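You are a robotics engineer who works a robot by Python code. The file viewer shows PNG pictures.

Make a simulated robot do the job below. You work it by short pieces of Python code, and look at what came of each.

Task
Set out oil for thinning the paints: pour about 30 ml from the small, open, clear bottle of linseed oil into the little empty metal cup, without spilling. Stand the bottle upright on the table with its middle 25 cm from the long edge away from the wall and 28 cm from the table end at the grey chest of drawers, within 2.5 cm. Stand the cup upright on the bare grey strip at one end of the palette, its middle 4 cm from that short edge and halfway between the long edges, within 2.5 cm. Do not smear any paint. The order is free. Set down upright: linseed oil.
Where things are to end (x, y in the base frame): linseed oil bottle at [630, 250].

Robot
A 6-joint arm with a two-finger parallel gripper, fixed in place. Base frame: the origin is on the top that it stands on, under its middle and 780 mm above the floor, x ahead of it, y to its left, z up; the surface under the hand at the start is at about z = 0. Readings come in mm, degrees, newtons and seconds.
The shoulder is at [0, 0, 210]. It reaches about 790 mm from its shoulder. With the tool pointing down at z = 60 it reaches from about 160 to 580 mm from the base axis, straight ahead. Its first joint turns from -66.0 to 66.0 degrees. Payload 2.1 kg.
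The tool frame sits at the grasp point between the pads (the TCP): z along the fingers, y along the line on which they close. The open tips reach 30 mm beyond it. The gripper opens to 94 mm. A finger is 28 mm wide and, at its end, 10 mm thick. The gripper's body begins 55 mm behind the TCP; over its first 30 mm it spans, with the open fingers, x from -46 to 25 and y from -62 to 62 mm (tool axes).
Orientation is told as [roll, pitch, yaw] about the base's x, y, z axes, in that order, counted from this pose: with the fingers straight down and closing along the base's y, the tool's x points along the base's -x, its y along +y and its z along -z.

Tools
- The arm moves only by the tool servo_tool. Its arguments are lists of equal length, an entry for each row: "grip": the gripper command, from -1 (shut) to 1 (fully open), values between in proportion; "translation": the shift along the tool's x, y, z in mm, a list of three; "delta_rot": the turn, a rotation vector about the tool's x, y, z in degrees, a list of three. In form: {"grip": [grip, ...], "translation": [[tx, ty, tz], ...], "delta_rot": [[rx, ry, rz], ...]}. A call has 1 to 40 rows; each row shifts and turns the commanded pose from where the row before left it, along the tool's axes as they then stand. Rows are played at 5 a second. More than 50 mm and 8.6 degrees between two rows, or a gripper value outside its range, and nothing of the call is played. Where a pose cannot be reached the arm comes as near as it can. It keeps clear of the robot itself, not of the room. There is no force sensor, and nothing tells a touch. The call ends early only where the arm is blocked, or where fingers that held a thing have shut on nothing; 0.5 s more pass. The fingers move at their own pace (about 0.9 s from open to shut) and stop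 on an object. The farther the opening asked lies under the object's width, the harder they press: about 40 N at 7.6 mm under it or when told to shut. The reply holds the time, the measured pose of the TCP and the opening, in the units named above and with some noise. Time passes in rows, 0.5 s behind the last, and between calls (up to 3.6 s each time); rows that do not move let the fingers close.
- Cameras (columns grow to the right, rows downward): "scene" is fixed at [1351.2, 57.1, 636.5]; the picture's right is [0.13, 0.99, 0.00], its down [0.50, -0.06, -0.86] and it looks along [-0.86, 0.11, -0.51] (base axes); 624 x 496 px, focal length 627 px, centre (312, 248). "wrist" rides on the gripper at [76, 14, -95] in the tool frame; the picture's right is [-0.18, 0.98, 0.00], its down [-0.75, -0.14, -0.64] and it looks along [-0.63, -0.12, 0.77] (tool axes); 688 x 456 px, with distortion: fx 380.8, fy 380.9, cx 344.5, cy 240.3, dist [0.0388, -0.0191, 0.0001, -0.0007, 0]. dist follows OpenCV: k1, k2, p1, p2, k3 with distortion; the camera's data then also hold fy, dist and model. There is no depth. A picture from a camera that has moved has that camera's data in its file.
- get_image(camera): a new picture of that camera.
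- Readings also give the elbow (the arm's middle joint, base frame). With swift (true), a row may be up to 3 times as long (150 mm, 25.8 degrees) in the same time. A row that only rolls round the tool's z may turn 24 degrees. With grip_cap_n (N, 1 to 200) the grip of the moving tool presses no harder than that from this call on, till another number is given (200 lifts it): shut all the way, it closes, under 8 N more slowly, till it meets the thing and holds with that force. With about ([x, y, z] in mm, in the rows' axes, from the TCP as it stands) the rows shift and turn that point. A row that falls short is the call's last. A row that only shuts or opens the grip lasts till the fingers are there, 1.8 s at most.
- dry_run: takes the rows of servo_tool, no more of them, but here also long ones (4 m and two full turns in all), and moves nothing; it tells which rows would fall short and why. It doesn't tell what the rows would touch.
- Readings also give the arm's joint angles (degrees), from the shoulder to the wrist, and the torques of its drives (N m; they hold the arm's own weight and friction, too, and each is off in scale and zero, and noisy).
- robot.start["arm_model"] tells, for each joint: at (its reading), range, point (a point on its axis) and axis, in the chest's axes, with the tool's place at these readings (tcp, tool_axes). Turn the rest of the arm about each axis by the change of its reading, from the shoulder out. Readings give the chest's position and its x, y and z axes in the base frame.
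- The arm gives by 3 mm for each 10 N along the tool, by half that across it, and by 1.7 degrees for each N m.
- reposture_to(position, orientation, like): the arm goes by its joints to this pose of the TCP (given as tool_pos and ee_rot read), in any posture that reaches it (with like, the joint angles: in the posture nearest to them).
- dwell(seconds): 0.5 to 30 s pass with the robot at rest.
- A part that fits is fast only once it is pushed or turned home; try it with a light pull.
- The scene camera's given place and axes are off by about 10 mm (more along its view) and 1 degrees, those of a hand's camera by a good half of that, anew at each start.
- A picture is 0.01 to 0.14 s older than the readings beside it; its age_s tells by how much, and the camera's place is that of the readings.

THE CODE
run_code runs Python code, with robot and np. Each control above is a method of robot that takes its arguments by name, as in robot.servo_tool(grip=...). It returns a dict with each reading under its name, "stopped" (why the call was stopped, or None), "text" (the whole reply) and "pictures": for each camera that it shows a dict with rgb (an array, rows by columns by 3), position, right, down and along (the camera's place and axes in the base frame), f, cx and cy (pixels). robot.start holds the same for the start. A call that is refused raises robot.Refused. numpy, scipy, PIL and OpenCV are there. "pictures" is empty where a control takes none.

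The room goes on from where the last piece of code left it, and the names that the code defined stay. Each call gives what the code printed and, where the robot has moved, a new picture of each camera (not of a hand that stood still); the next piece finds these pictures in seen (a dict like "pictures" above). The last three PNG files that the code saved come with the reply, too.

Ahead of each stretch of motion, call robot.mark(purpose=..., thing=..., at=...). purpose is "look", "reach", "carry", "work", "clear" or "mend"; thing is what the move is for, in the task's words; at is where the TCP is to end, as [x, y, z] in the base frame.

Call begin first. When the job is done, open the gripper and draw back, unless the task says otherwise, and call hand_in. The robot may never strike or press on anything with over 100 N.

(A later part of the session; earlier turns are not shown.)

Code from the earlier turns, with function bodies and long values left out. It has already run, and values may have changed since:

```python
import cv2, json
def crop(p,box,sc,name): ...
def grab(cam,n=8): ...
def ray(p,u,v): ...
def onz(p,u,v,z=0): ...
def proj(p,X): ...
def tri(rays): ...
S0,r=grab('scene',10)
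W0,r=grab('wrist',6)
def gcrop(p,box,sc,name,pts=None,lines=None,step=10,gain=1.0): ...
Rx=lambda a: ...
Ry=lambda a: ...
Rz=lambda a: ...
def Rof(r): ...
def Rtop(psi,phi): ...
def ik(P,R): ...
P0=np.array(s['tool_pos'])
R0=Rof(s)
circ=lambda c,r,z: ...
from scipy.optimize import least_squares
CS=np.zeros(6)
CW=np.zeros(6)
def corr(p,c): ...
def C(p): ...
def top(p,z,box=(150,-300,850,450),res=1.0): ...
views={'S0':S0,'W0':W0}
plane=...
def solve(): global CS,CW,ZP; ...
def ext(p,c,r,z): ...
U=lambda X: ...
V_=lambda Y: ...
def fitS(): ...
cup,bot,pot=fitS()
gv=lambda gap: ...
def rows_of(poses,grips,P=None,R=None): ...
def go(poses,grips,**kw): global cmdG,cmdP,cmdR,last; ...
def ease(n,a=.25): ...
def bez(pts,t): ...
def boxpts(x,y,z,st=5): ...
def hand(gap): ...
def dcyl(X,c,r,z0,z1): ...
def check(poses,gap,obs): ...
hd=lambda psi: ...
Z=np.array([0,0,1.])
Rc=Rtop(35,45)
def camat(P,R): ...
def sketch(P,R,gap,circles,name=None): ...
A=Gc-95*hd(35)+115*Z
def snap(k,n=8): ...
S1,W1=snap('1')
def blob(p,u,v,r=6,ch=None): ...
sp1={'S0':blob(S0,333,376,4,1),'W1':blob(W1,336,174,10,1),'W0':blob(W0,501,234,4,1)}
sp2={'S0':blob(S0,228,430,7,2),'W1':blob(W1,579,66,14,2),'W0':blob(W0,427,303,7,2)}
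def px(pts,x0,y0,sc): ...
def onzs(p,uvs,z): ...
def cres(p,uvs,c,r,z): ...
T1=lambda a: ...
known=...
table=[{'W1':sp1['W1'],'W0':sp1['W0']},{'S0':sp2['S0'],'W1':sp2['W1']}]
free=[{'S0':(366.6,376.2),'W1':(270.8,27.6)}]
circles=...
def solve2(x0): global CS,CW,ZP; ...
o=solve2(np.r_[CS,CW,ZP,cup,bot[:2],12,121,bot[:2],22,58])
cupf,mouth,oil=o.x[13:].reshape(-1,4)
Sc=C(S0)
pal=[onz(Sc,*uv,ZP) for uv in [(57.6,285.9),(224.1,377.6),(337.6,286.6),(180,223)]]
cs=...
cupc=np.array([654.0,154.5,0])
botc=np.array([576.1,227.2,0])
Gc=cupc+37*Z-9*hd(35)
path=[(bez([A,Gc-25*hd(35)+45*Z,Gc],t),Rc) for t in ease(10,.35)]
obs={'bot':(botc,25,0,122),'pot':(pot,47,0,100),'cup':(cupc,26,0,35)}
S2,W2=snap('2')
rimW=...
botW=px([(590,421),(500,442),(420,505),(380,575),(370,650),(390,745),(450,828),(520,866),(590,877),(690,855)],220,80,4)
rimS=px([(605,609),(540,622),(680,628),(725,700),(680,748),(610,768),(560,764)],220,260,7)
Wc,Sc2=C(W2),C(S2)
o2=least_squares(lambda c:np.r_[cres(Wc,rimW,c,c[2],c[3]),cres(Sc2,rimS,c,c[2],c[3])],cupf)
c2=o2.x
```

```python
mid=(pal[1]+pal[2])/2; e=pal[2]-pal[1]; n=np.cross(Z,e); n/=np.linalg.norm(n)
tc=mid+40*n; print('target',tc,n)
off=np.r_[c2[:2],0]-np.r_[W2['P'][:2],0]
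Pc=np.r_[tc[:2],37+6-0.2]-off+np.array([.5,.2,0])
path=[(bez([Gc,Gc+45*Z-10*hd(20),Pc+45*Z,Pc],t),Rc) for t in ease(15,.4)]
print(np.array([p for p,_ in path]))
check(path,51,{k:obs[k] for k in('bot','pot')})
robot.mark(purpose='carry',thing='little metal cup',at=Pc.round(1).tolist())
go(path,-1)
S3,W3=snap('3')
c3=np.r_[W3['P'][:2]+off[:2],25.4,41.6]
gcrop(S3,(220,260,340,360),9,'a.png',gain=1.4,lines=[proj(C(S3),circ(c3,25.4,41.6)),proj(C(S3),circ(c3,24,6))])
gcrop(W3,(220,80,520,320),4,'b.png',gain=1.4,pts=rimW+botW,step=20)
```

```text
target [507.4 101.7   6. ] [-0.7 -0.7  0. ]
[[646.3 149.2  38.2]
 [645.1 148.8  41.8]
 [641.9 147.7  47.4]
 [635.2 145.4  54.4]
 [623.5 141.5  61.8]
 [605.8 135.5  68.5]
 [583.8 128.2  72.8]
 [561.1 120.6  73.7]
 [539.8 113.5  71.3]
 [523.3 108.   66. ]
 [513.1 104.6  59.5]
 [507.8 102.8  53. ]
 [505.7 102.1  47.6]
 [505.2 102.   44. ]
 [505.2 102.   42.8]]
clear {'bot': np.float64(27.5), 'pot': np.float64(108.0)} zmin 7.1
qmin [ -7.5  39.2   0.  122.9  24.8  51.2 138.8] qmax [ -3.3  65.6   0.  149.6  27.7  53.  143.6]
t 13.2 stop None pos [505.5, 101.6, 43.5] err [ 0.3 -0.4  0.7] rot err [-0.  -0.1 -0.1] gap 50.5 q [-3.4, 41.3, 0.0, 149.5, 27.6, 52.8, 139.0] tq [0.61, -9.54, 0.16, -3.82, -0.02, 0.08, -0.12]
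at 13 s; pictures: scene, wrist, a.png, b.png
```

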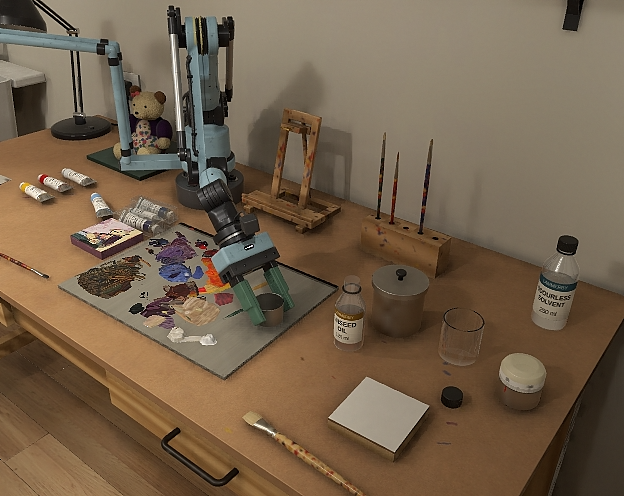

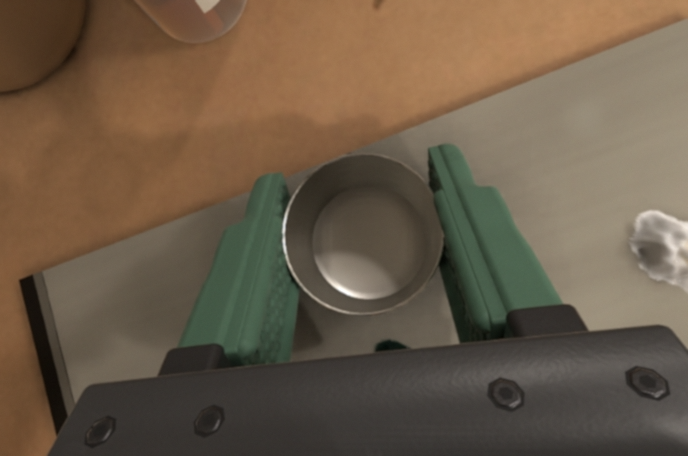

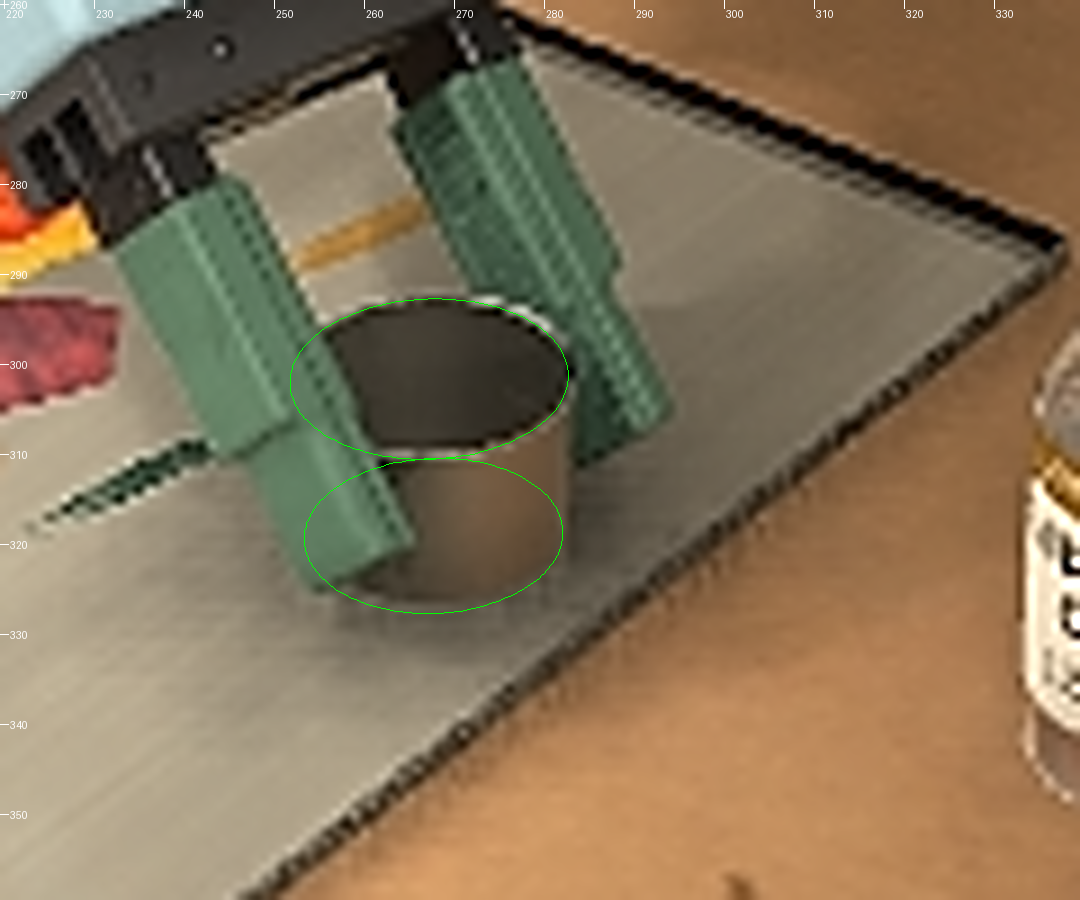

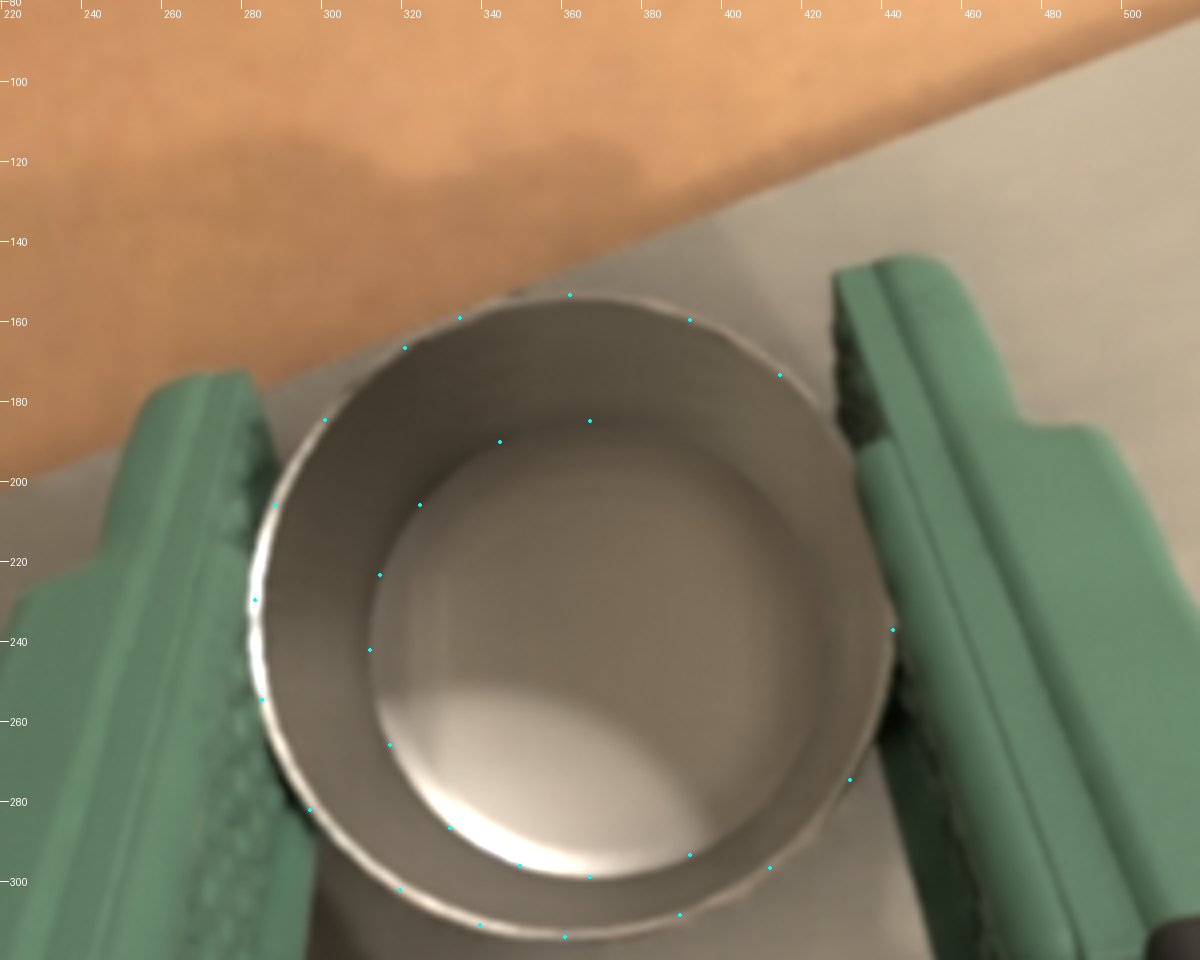

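```python
PSI=26; PHI=20
Rb=Rtop(PSI,PHI); Gb=botc+58*Z
B=Gb-72*hd(PSI)+22*Z
obs={'bot':(botc,24.5,0,122),'pot':(pot,46.3,0,84),'cup':(c3,26,0,43)}
ts=ease(14,.3)
sm=lambda t:(lambda x:x*x*(3-2*x))(np.clip(t,0,1))
path=[(bez([Pc,Pc+40*Z-6*hd(35),Pc+75*Z-10*hd(35),B-30*hd(PSI)+20*Z,B],t),Rtop(35+(PSI-35)*sm((t-.15)/.85),45+(PHI-45)*sm((t-.15)/.85))) for t in ts]
for p in path: print(p[0],round(dcyl(p[0]+hand(68)@p[1].T,*obs['cup']),1))
check(path,68,obs)
p2=[(B+(Gb-B)*t,Rb) for t in ease(8)]
check(p2,68,obs)
robot.mark(purpose='clear',thing='little metal cup',at=Pc.round(1).tolist())
go([(Pc,Rc)],gv(68))
S4,W4=snap('4')
gcrop(W4,(220,80,520,320),3,'b.png',gain=1.4,pts=rimW+botW,step=20)
```

```text
[505.  101.8  44.7] 6.0
[504.3 101.4  50.5] 5.9
[503.1 101.   59.7] 5.6
[501.5 101.8  71.5] 4.2
[499.6 105.7  83.3] 9.7
[497.7 113.4  92.1] 19.2
[496.1 124.9  97.5] 25.7
[495.2 139.7  99.5] 28.9
[495.6 156.5  98. ] 31.0
[498.  173.3  93.7] 34.9
[502.2 185.5  88.3] 34.9
[506.7 192.1  83.8] 34.4
[510.1 194.9  81. ] 33.7
[511.4 195.6  80. ] 33.3
clear {'bot': np.float64(27.3), 'pot': np.float64(22.1), 'cup': np.float64(4.2)} zmin 13.6
qmin [-18.4  31.3   0.  144.2  20.   21.3 138.7] qmax [ -3.2  46.3   0.  160.6  30.5  53.1 158.6]
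clear {'bot': np.float64(9.5), 'pot': np.float64(7.6), 'cup': np.float64(24.0)} zmin 33.6
qmin [-19.6  46.8   0.  150.3  16.9  20.9 158.8] qmax [-18.4  58.1   0.  160.1  19.9  21.3 161.9]
t 13.9 stop None pos [504.0, 101.6, 42.4] err [-1.2 -0.4 -0.4] rot err [ 0.1 -0.1 -0.1] gap 67.4 q [-3.3, 41.7, 0.0, 150.0, 27.6, 52.9, 138.9] tq [-0.19, -10.77, 0.25, -4.7, 0.37, -0.56, 0.01]
at 14 s; pictures: scene, wrist, b.png
```

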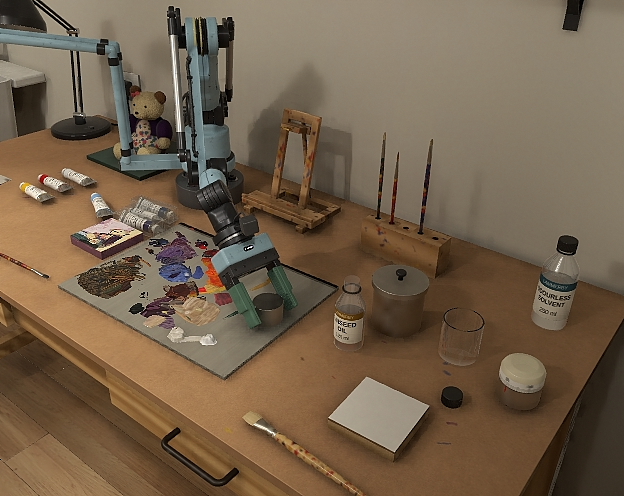

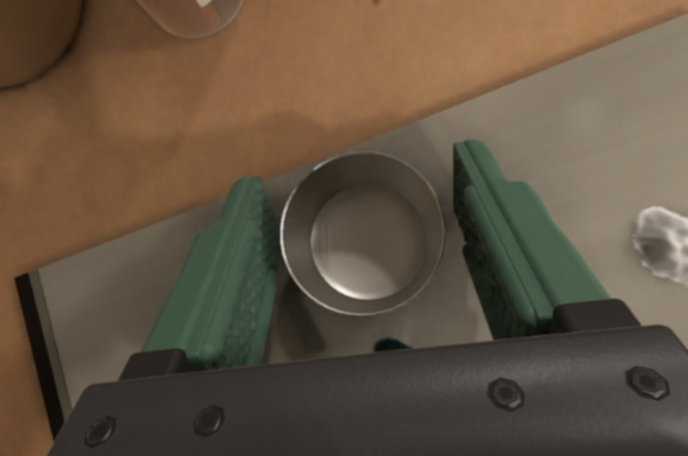

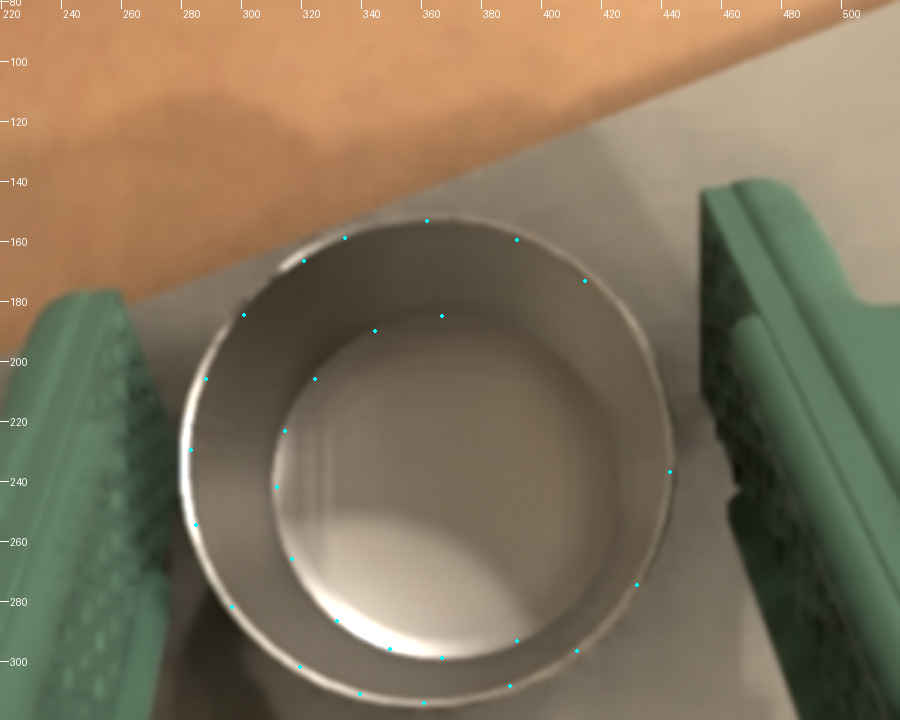

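```python
path=[(bez([Pc,Pc+45*Z-3*hd(35),Pc+80*Z-6*hd(35),B-22*hd(PSI)+20*Z,B],t),Rtop(35+(PSI-35)*sm((t-.25)/.75),45+(PHI-45)*sm((t-.2)/.8))) for t in ts]
check(path,67.4,obs)
print(robot.dry_run(**rows_of(path+p2,gv(68)))['text'])
robot.mark(purpose='reach',thing='bottle of linseed oil',at=Gb.round(1).tolist())
go(path,gv(68))
S5,W5=snap('5',12)
cs=[circ(botc,24.2,z) for z in(2,73)]+[circ(botc,12,121),circ(botc,21.4,59.7)]
gcrop(W5,(200,0,520,260),4,'a.png',gain=1.5,lines=[proj(C(W5),c) for c in cs],step=20)
gcrop(S5,(220,230,390,360),7,'b.png',gain=1.4)
```

```text
clear {'bot': np.float64(27.1), 'pot': np.float64(22.4), 'cup': np.float64(4.8)} zmin 13.9
qmin [-18.4  30.9   0.  142.3  20.   21.3 138.8] qmax [ -3.2  46.3   0.  160.5  30.4  53.  158.6]
every row is in reach
t 16.9 stop None pos [511.2, 196.3, 80.1] err [-0.2  0.7  0.1] rot err [-0.1 -0.2  0. ] gap 67.4 q [-18.4, 46.2, 0.0, 160.5, 19.9, 21.3, 158.6] tq [-0.27, -10.24, 0.4, -4.05, 0.21, -0.83, -0.08]
at 17 s; pictures: scene, wrist, a.png, b.png
```

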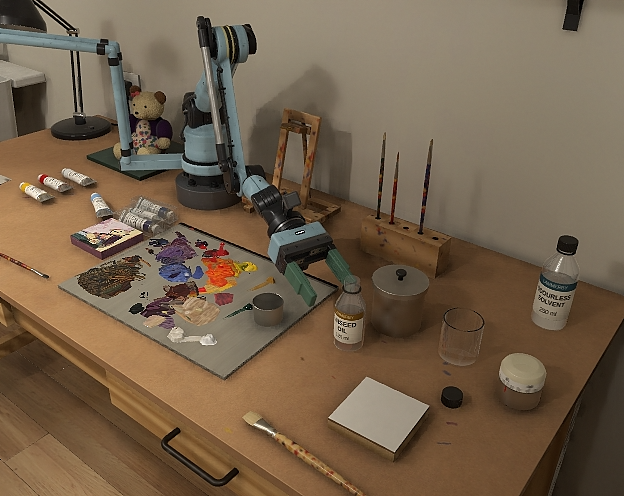

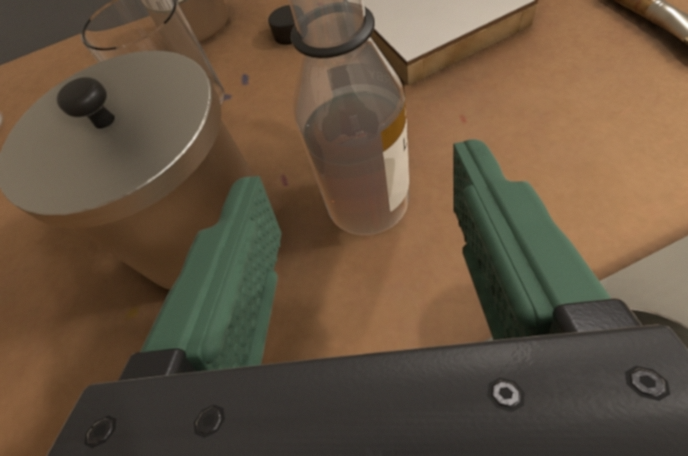

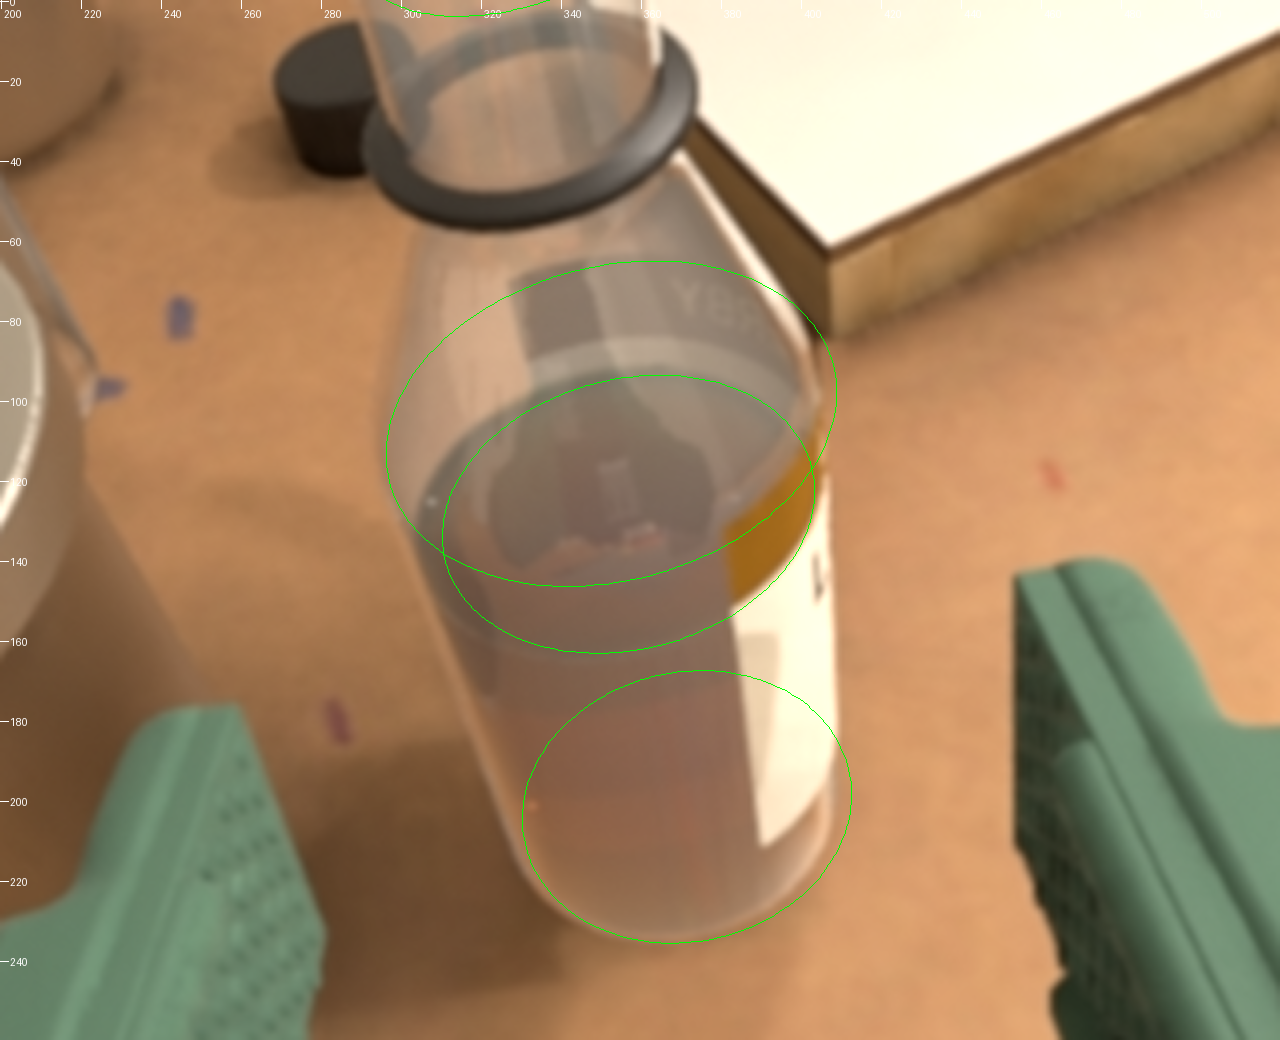

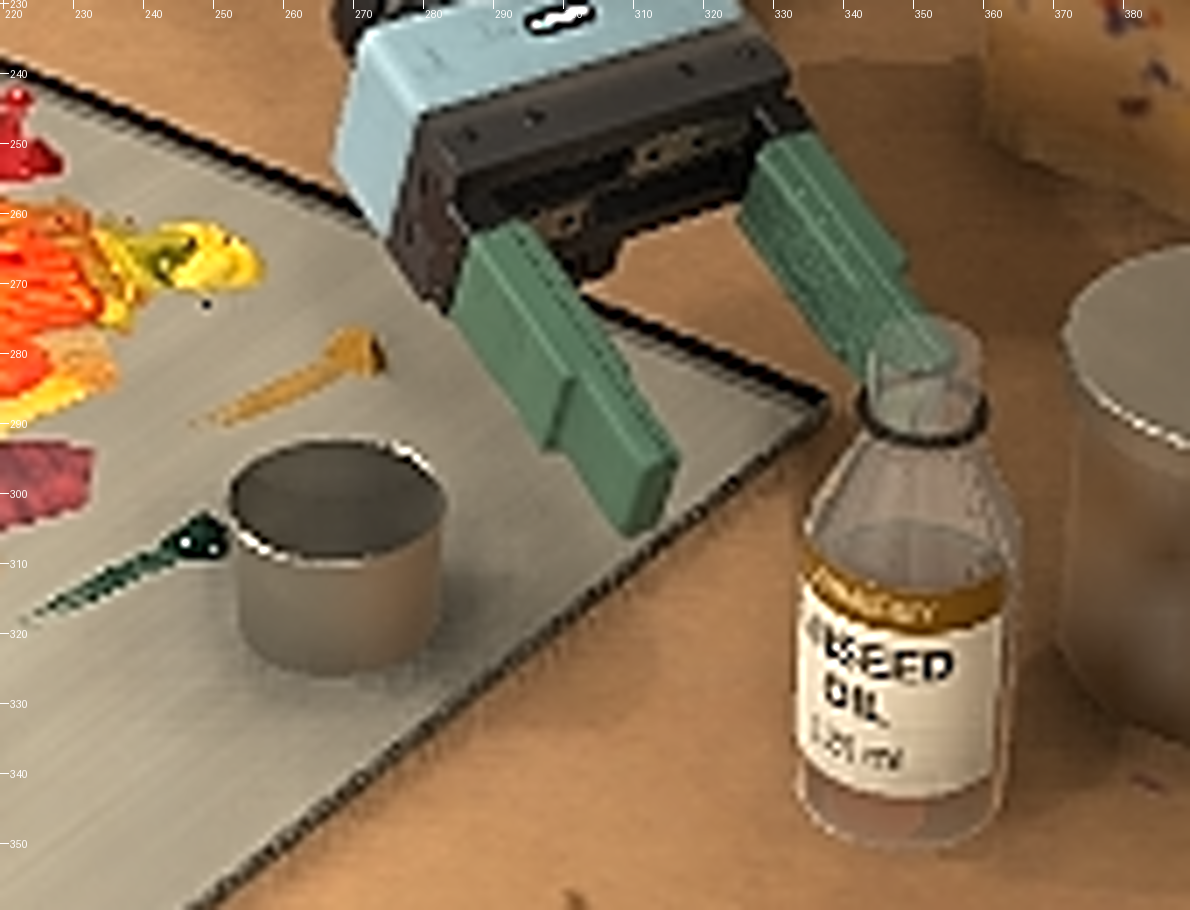

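```python
table=[{'W1':sp1['W1'],'W0':sp1['W0']},{'S0':sp2['S0'],'W1':sp2['W1']},
 {'S0':sp1['S0'],'W5':blob(W5,463,118,9,1)},{'S0':blob(S0,384,342,4,1),'W5':blob(W5,284,180,10,1)},
 {'S0':blob(S0,447,372,4,0),'W5':blob(W5,245,79,10,0)}]
free=[{'S0':(366.6,376.2),'W1':(270.8,27.6),'W2':(204.5,73),'W5':(407.3,61.5)}]
table.append({'W1':(279.5,42.5),'W2':(223,93.5),'W5':(407.5,85)})
fing=[('W0',94.4,[(224,181.5),(249,237),(493.5,136),(489,203)]),('W1',76,[(247,177.5),(270.5,234),(466.5,141),(465,208)]),('W5',67.4,[(259.2,175.6),(281.5,233),(453,143.3),(453,211)]),('W2',50.5,[(282,172),None,(427.8,147.5),None])]
wk=['W0','W1','W2','W5']
circles['oil']['W5']=px([(650,364),(560,372),(500,398),(450,440),(420,490),(412,535),(430,590),(470,632),(740,380),(790,410)],200,0,4)
circles['cup2']={'W2':rimW,'S0':rimS}
def Vs(x):
    V={k:corr(views[k],x[:6]) for k in('S0','S1','S5')}
    for i,k in enumerate(wk): V[k]=corr(corr(views[k],x[6:12]),x[32+6*i:38+6*i])
    return V
def res3(x):
    V=Vs(x)
    out=[x[:3]/np.array([8,8,14]),x[3:6]/0.8,x[6:9]/4,x[9:12]/0.5,[(x[12]-7.5)/1],(x[29:32]-[14,0,30])/0.7,x[32:]/np.tile([.7,.7,.7,.15,.15,.15],len(wk))]
    for k,X,uv,sg in known:
        if k[0]=='S': out.append((proj(V[k],X)[0]-uv)/sg)
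    Wt=corr(W0,x[6:12])
    for k,g,uvs in fing:
        for (a,b),uv in zip([(1,-1),(-1,-1),(1,1),(-1,1)],uvs):
            if uv: out.append((proj(Wt,P0+R0@np.array([a*x[29],b*(g/2+x[30]),x[31]]))[0]-uv)/1.2)
    for fs,z in((plane,x[12]),(table,0)):
      for f in fs:
        ks=list(f); ws=np.array([4. if k[0]=='W' else 1. for k in ks])*np.array([4. if k in('W2','W5') else 1. for k in ks])
        X=np.average([onz(V[k],*f[k],z) for k in ks],0,ws)
        for k in ks: out.append((proj(V[k],X)[0]-f[k])/0.8)
    for f in free:
        X,_=tri([ray(V[k],*f[k]) for k in f])
        for k in f: out.append((proj(V[k],X)[0]-f[k])/0.8)
    for i,(n,f) in enumerate(circles.items()):
        c=x[13+4*i:17+4*i]
        for k in f: out.append(cres(V[k],f[k],c,c[2],c[3])/0.8)
    out.append((x[17:19]-x[21:23])/0.3)
    return np.concatenate(out)
o4=least_squares(res3,np.r_[o.x,c2,14,0,30,np.zeros(24)],loss='soft_l1'); x=o4.x
print(np.round(x[:13],2).tolist()); print(x[13:29].reshape(-1,4)); print(x[29:32]); print(np.round(x[32:].reshape(-1,6),2).tolist()); print(np.sqrt(np.mean(o4.fun**2)),np.abs(o4.fun).max())
CS,CW,ZP=x[:6],x[6:12],x[12]
oil=x[21:25]
for k,uvs,z in(('W2',rimW,x[28]),('W5',circles['oil']['W5'],oil[3])):
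    q=least_squares(lambda c:cres(C(views[k]),uvs,c,c[2],z),[*views[k]['P'][:2]+(60*hd(26)[:2] if k=='W5' else 0),22]); print(k,q.x,'tool',views[k]['R'].T@(np.r_[q.x[:2],z]-views[k]['P']))
Wc=C(W5)
cs=[circ(q.x,24.2,z) for z in(2,73)]+[circ(q.x,12,121),circ(q.x,oil[2],oil[3]),circ(pot,46.2,83.3)]
gcrop(W5,(0,0,480,300),3,'a.png',gain=1.5,lines=[proj(Wc,c) for c in cs],step=20)
```

```text
[4.42, 2.11, -4.36, 0.25, 0.28, -0.81, -3.38, -2.64, 3.01, -0.07, -0.37, -0.01, 7.27]
[[654.6 154.4  25.5  36.2]
 [576.6 226.7  12.  122.6]
 [576.7 226.7  22.9  59.9]
 [648.  148.4  25.2  36.1]]
[13.7  0.7 30.1]
[[0.14, 0.1, 0.2, -0.09, 0.02, 0.06], [-0.33, -0.69, -0.58, 0.06, -0.21, 0.12], [-0.79, 0.13, -0.08, -0.02, -0.05, -0.02], [1.26, -0.06, 0.33, 0.1, 0.12, -0.0]]
0.713800312713017 6.0570331612930035
W2 [648.5 147.6  25.2] tool [0.6 2.7 1.3]
W5 [576.  228.   23.2] tool [ 5.6 -0.2 74.7]
at 17 s; pictures: a.png
```

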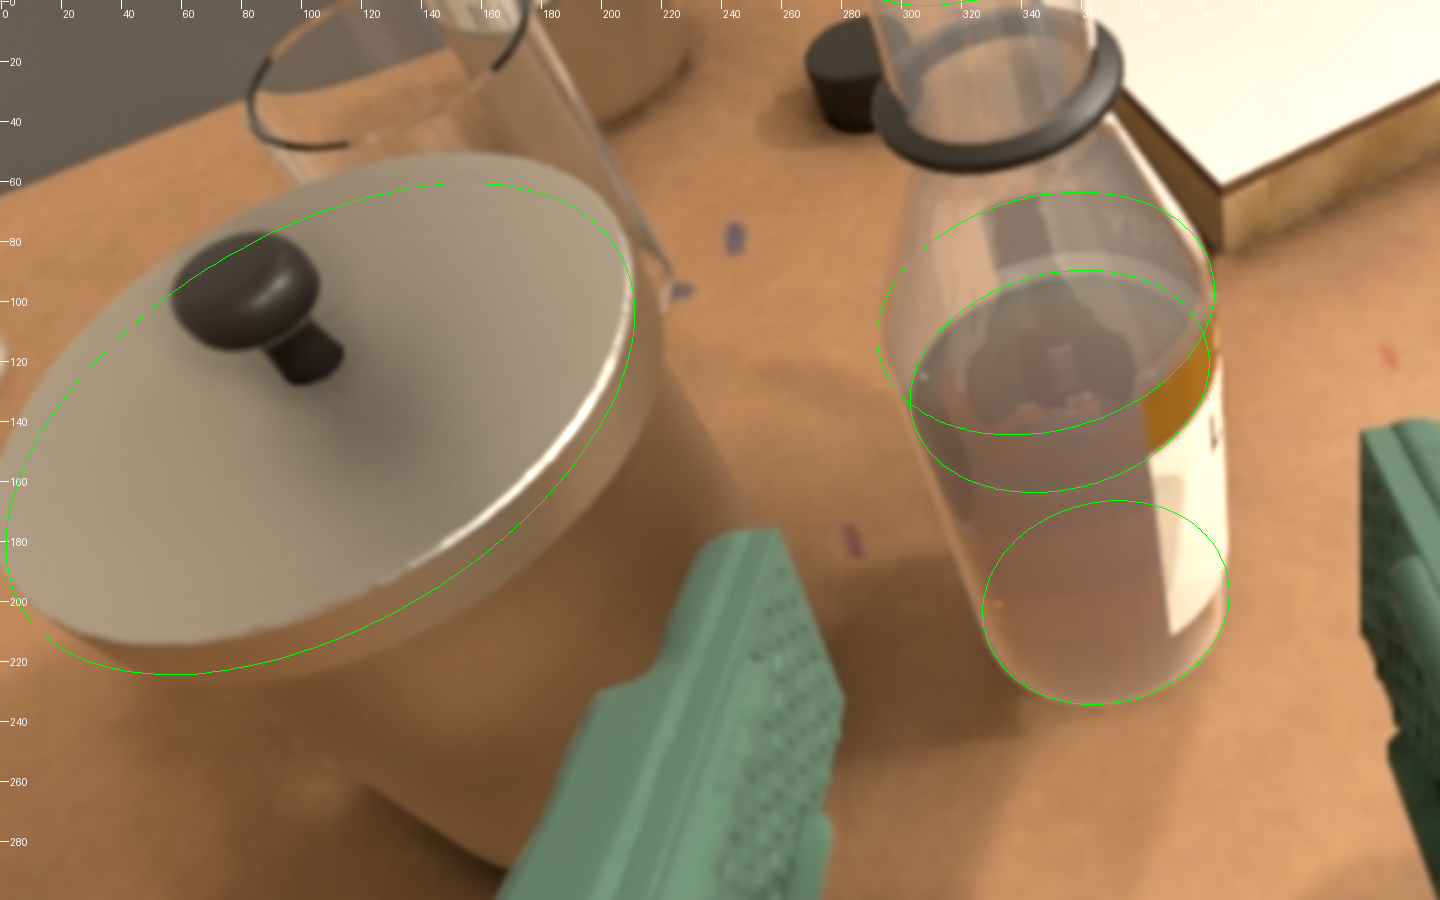

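```python
botc=np.array([576.4,227.4,0]); Gb=botc+58*Z
p2=[(bez([B,Gb-30*hd(PSI)+4*Z,Gb],t),Rb) for t in ease(8,.4)]
obs['pot']=(pot+[2,1,0,0],46.5,0,89)
check(p2,67.4,obs)
go(p2,gv(68))
go([(Gb,Rb)],-1,grip_cap_n=22)
S6,W6=snap('6',12)
cs=[circ(botc,24.2,z) for z in(2,73)]+[circ(botc,12,122),circ(botc,22.9,60)]
gcrop(W6,(200,0,520,380),3,'a.png',gain=1.5,lines=[proj(C(W6),c) for c in cs],step=20)
gcrop(S6,(280,250,400,360),9,'b.png',gain=1.4,lines=[proj(C(S6),c) for c in cs])
```

```text
clear {'bot': np.float64(9.2), 'pot': np.float64(7.7), 'cup': np.float64(22.0)} zmin 33.6
qmin [-19.6  46.8   0.  150.3  16.9  20.9 158.8] qmax [-18.4  58.1   0.  160.2  19.9  21.3 162. ]
t 18.8 stop None pos [576.4, 228.1, 59.0] err [0.  0.7 1. ] rot err [-0.2 -0.1  0. ] gap 67.4 q [-19.5, 57.9, 0.0, 150.3, 17.2, 21.0, 161.5] tq [0.29, -12.27, 0.45, -4.9, 0.24, -0.89, -0.07]
t 20.2 stop None pos [576.5, 228.1, 59.1] err [0.1 0.7 1.1] rot err [-0.2 -0.1  0. ] gap 51.7 q [-19.5, 57.9, 0.0, 150.3, 17.2, 21.0, 161.5] tq [0.17, -12.35, 0.34, -5.13, 0.1, -0.92, -0.04]
at 20 s; pictures: scene, wrist, a.png, b.png
```

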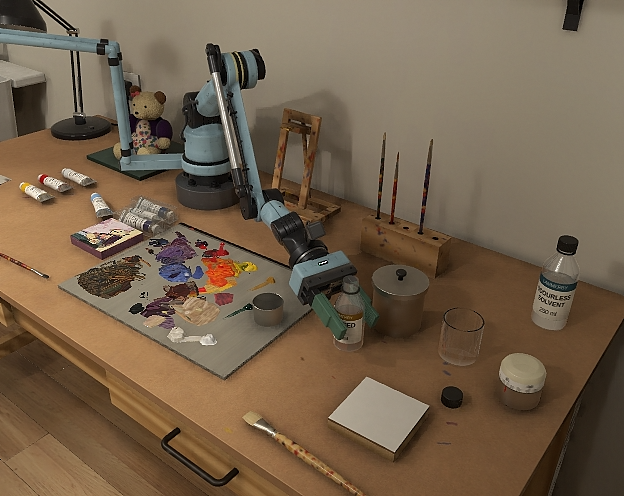

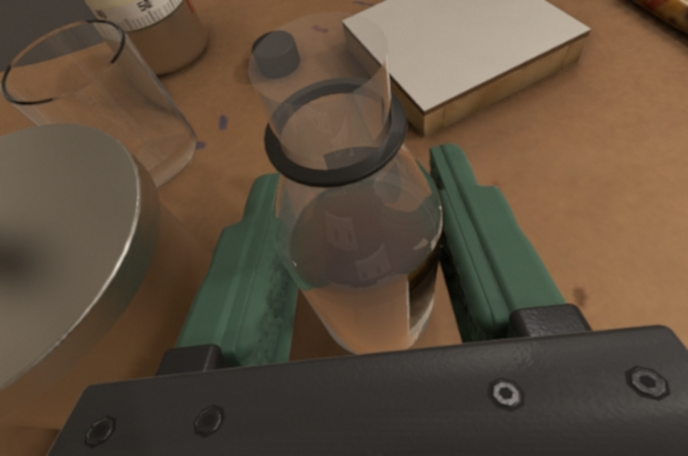

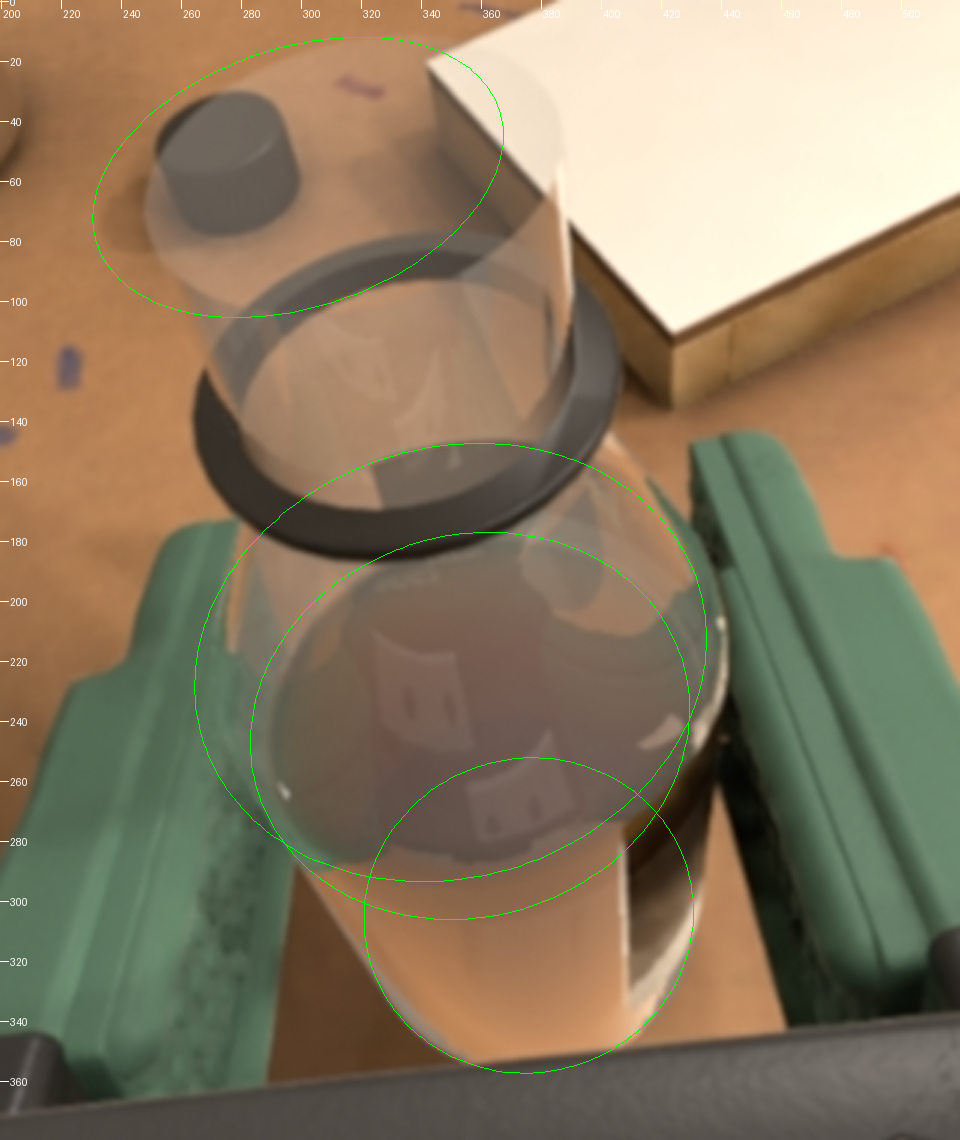

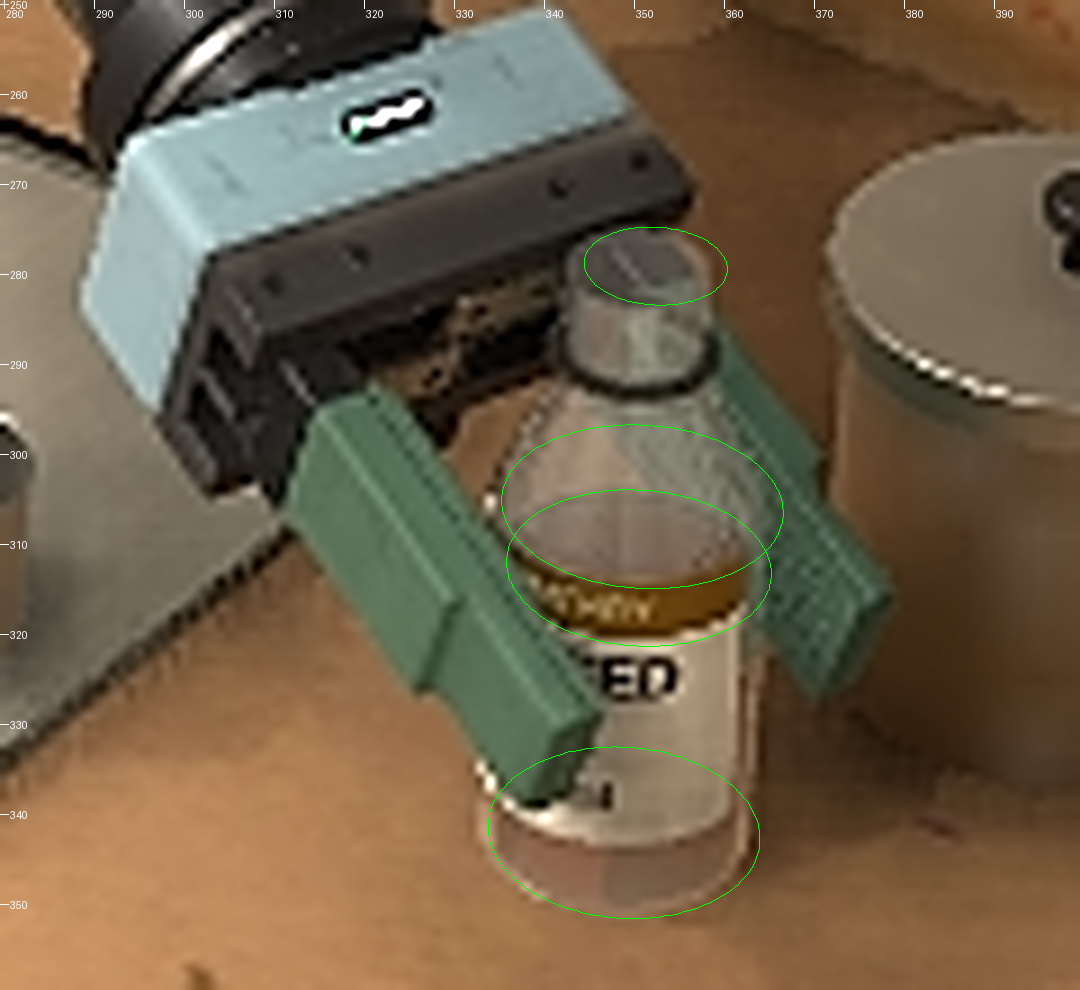

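```python
S7,W7=snap('7',12)
print(np.abs(W7['fl']-W6['fl']).mean(),np.abs(W7['fl']-W6['fl']).max())
def fl(p,g):
    L=[]
    for sg in(-1,1):
        y=sg*(g/2+.5); q=np.array([[14,y,-55],[14,y,0],[14,y,30],[-14,y,30],[-14,y,0],[14,y,0],[-14,y,0],[-14,y,-55]]); L.append(proj(C(p),p['P']+q@p['R'].T))
    return L
gcrop(W7,(180,120,540,380),4,'a.png',gain=2,lines=fl(W7,51.7),step=20)
gcrop(W5,(180,120,560,380),4,'b.png',gain=2,lines=fl(W5,67.4),step=20)
gcrop(W7,(230,0,450,210),5,'c.png',gain=1.6,step=20)
```

```text
1.6829089742282062 4.75
at 20 s; pictures: a.png, b.png, c.png
```

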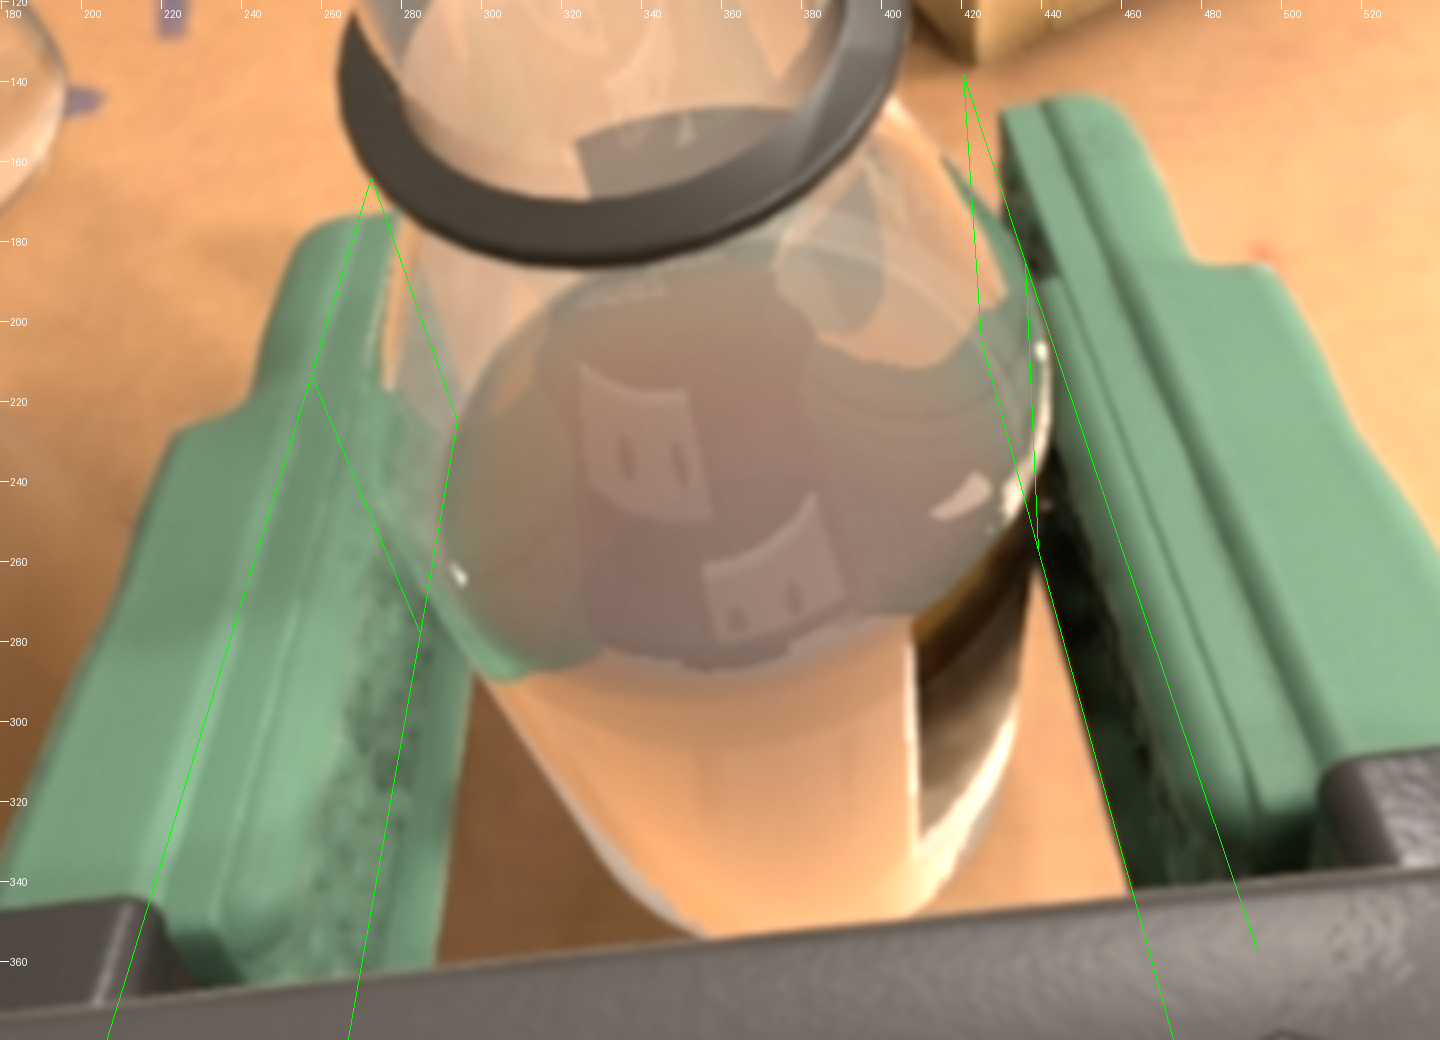

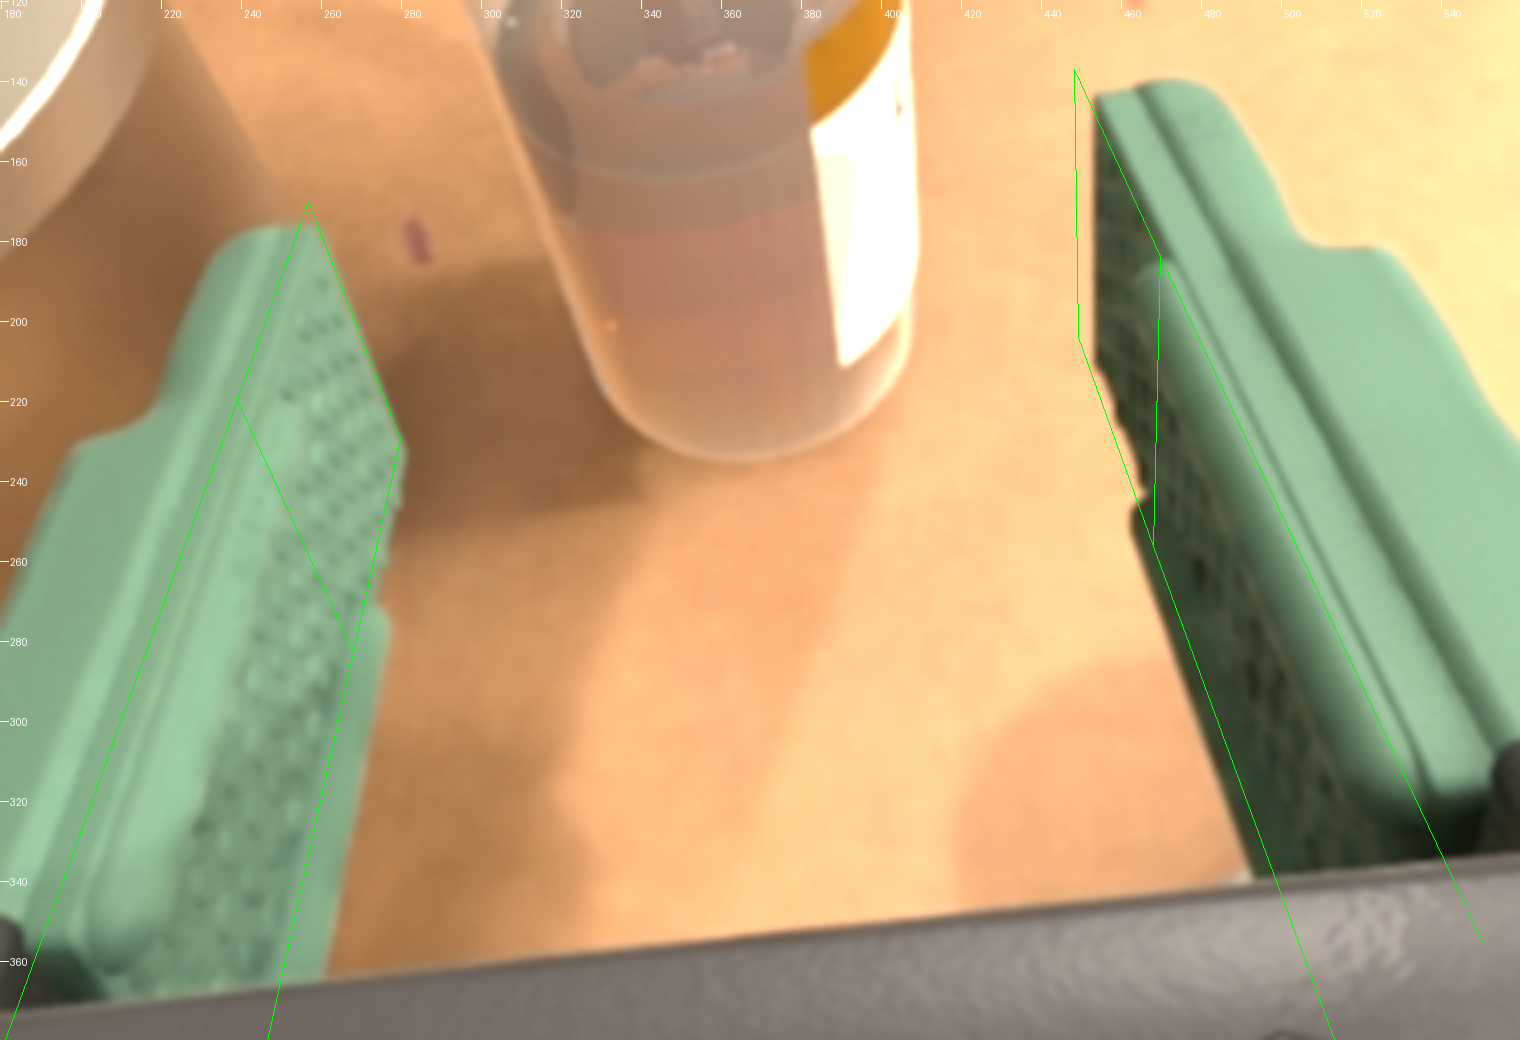

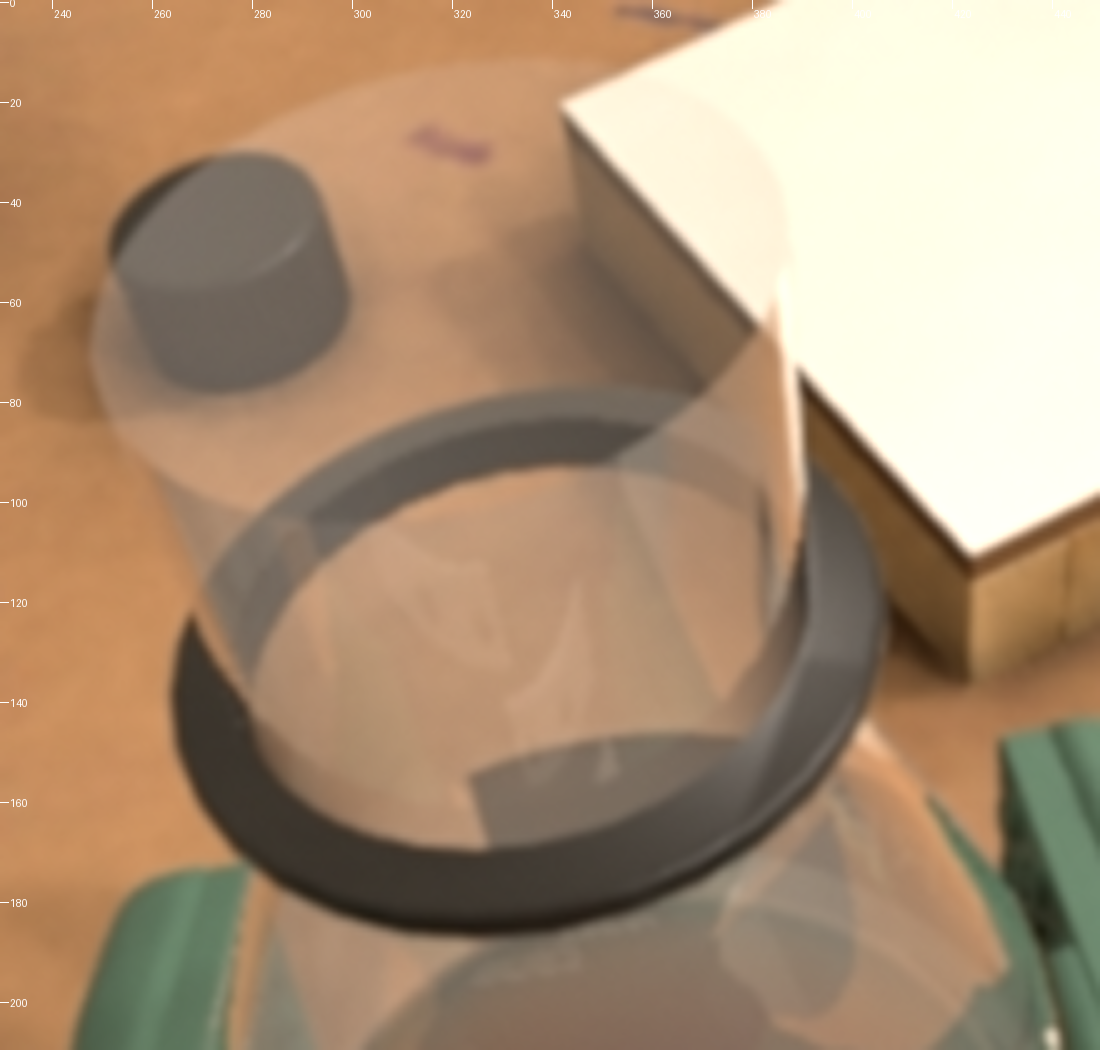

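```python
for k,p in views.items():
    if k[0]=='W':
        print(k,p['R'].T@(p['position']-p['P']),np.round(p['R'].T@p['along'],4).tolist(),np.round(p['R'].T@p['right'],4).tolist())
Wt=corr(W0,CW)
for k,g,uvs in fing:
    for (a,b),uv in zip([(1,-1),(-1,-1),(1,1),(-1,1)],uvs):
        if uv: print(k,a,b,proj(Wt,P0+R0@np.array([a*x[29],b*(g/2+x[30]),x[31]]))[0]-uv)
print(last['text'])
```

```text
W0 [ 76.9  13.4 -94.7] [-0.631, -0.119, 0.7666] [-0.1826, 0.9831, 0.0022]
W1 [ 74.7  15.1 -95.5] [-0.6297, -0.1164, 0.7681] [-0.185, 0.9828, -0.0027]
W2 [ 74.8  15.4 -95.8] [-0.6319, -0.1158, 0.7662] [-0.183, 0.9832, -0.0024]
W3 [ 76.6  13.9 -94.6] [-0.6314, -0.117, 0.7666] [-0.1844, 0.9829, -0.0018]
W4 [ 75.1  14.7 -94.2] [-0.6317, -0.1167, 0.7663] [-0.183, 0.9831, -0.001]
W5 [ 75.7  14.1 -96.6] [-0.6312, -0.1179, 0.7666] [-0.1842, 0.983, -0.0004]
W6 [ 74.4  15.7 -96.3] [-0.632, -0.1197, 0.7657] [-0.1856, 0.9826, 0.0002]
W7 [ 74.4  15.7 -96.3] [-0.632, -0.1197, 0.7657] [-0.1856, 0.9826, 0.0002]
W0 1 -1 [-0.3 -0. ]
W0 -1 -1 [0.7 1.2]
W0 1 1 [0.6 0.1]
W0 -1 1 [0.5 0.1]
W1 1 -1 [0.7 0.1]
W1 -1 -1 [0.6 1.1]
W1 1 1 [-0.7 -0. ]
W1 -1 1 [-0.4 -1.2]
W5 1 -1 [-0.1  0.1]
W5 -1 -1 [-0.3  0.6]
W5 1 1 [-0.3 -0.1]
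W5 -1 1 [ 0.1 -2.6]
W2 1 -1 [-0.4  0. ]
W2 1 1 [-0.3  0. ]
clock: 20.2
tool_pos: [576.5, 228.1, 59.1]
ee_rot: [0.5, 70.0, -153.5]
finger_gap: 51.7
joint angles: [-19.5, 57.9, 0.0, 150.3, 17.2, 21.0, 161.5]
joint torques: [0.17, -12.35, 0.34, -5.13, 0.1, -0.92, -0.04]
elbow: [200.2, 71.8, 345.8]
joints allow a turn about the tool's z of: [10.0, -330.0]
chest position: [0.4, -0.4, 209.1]
chest axes: [[1.0, 0.0, 0.0], [0.0, 1.0, 0.0], [0.0, 0.0, 1.0]]
at 20 s; pictures: none, as the robot has not moved
```

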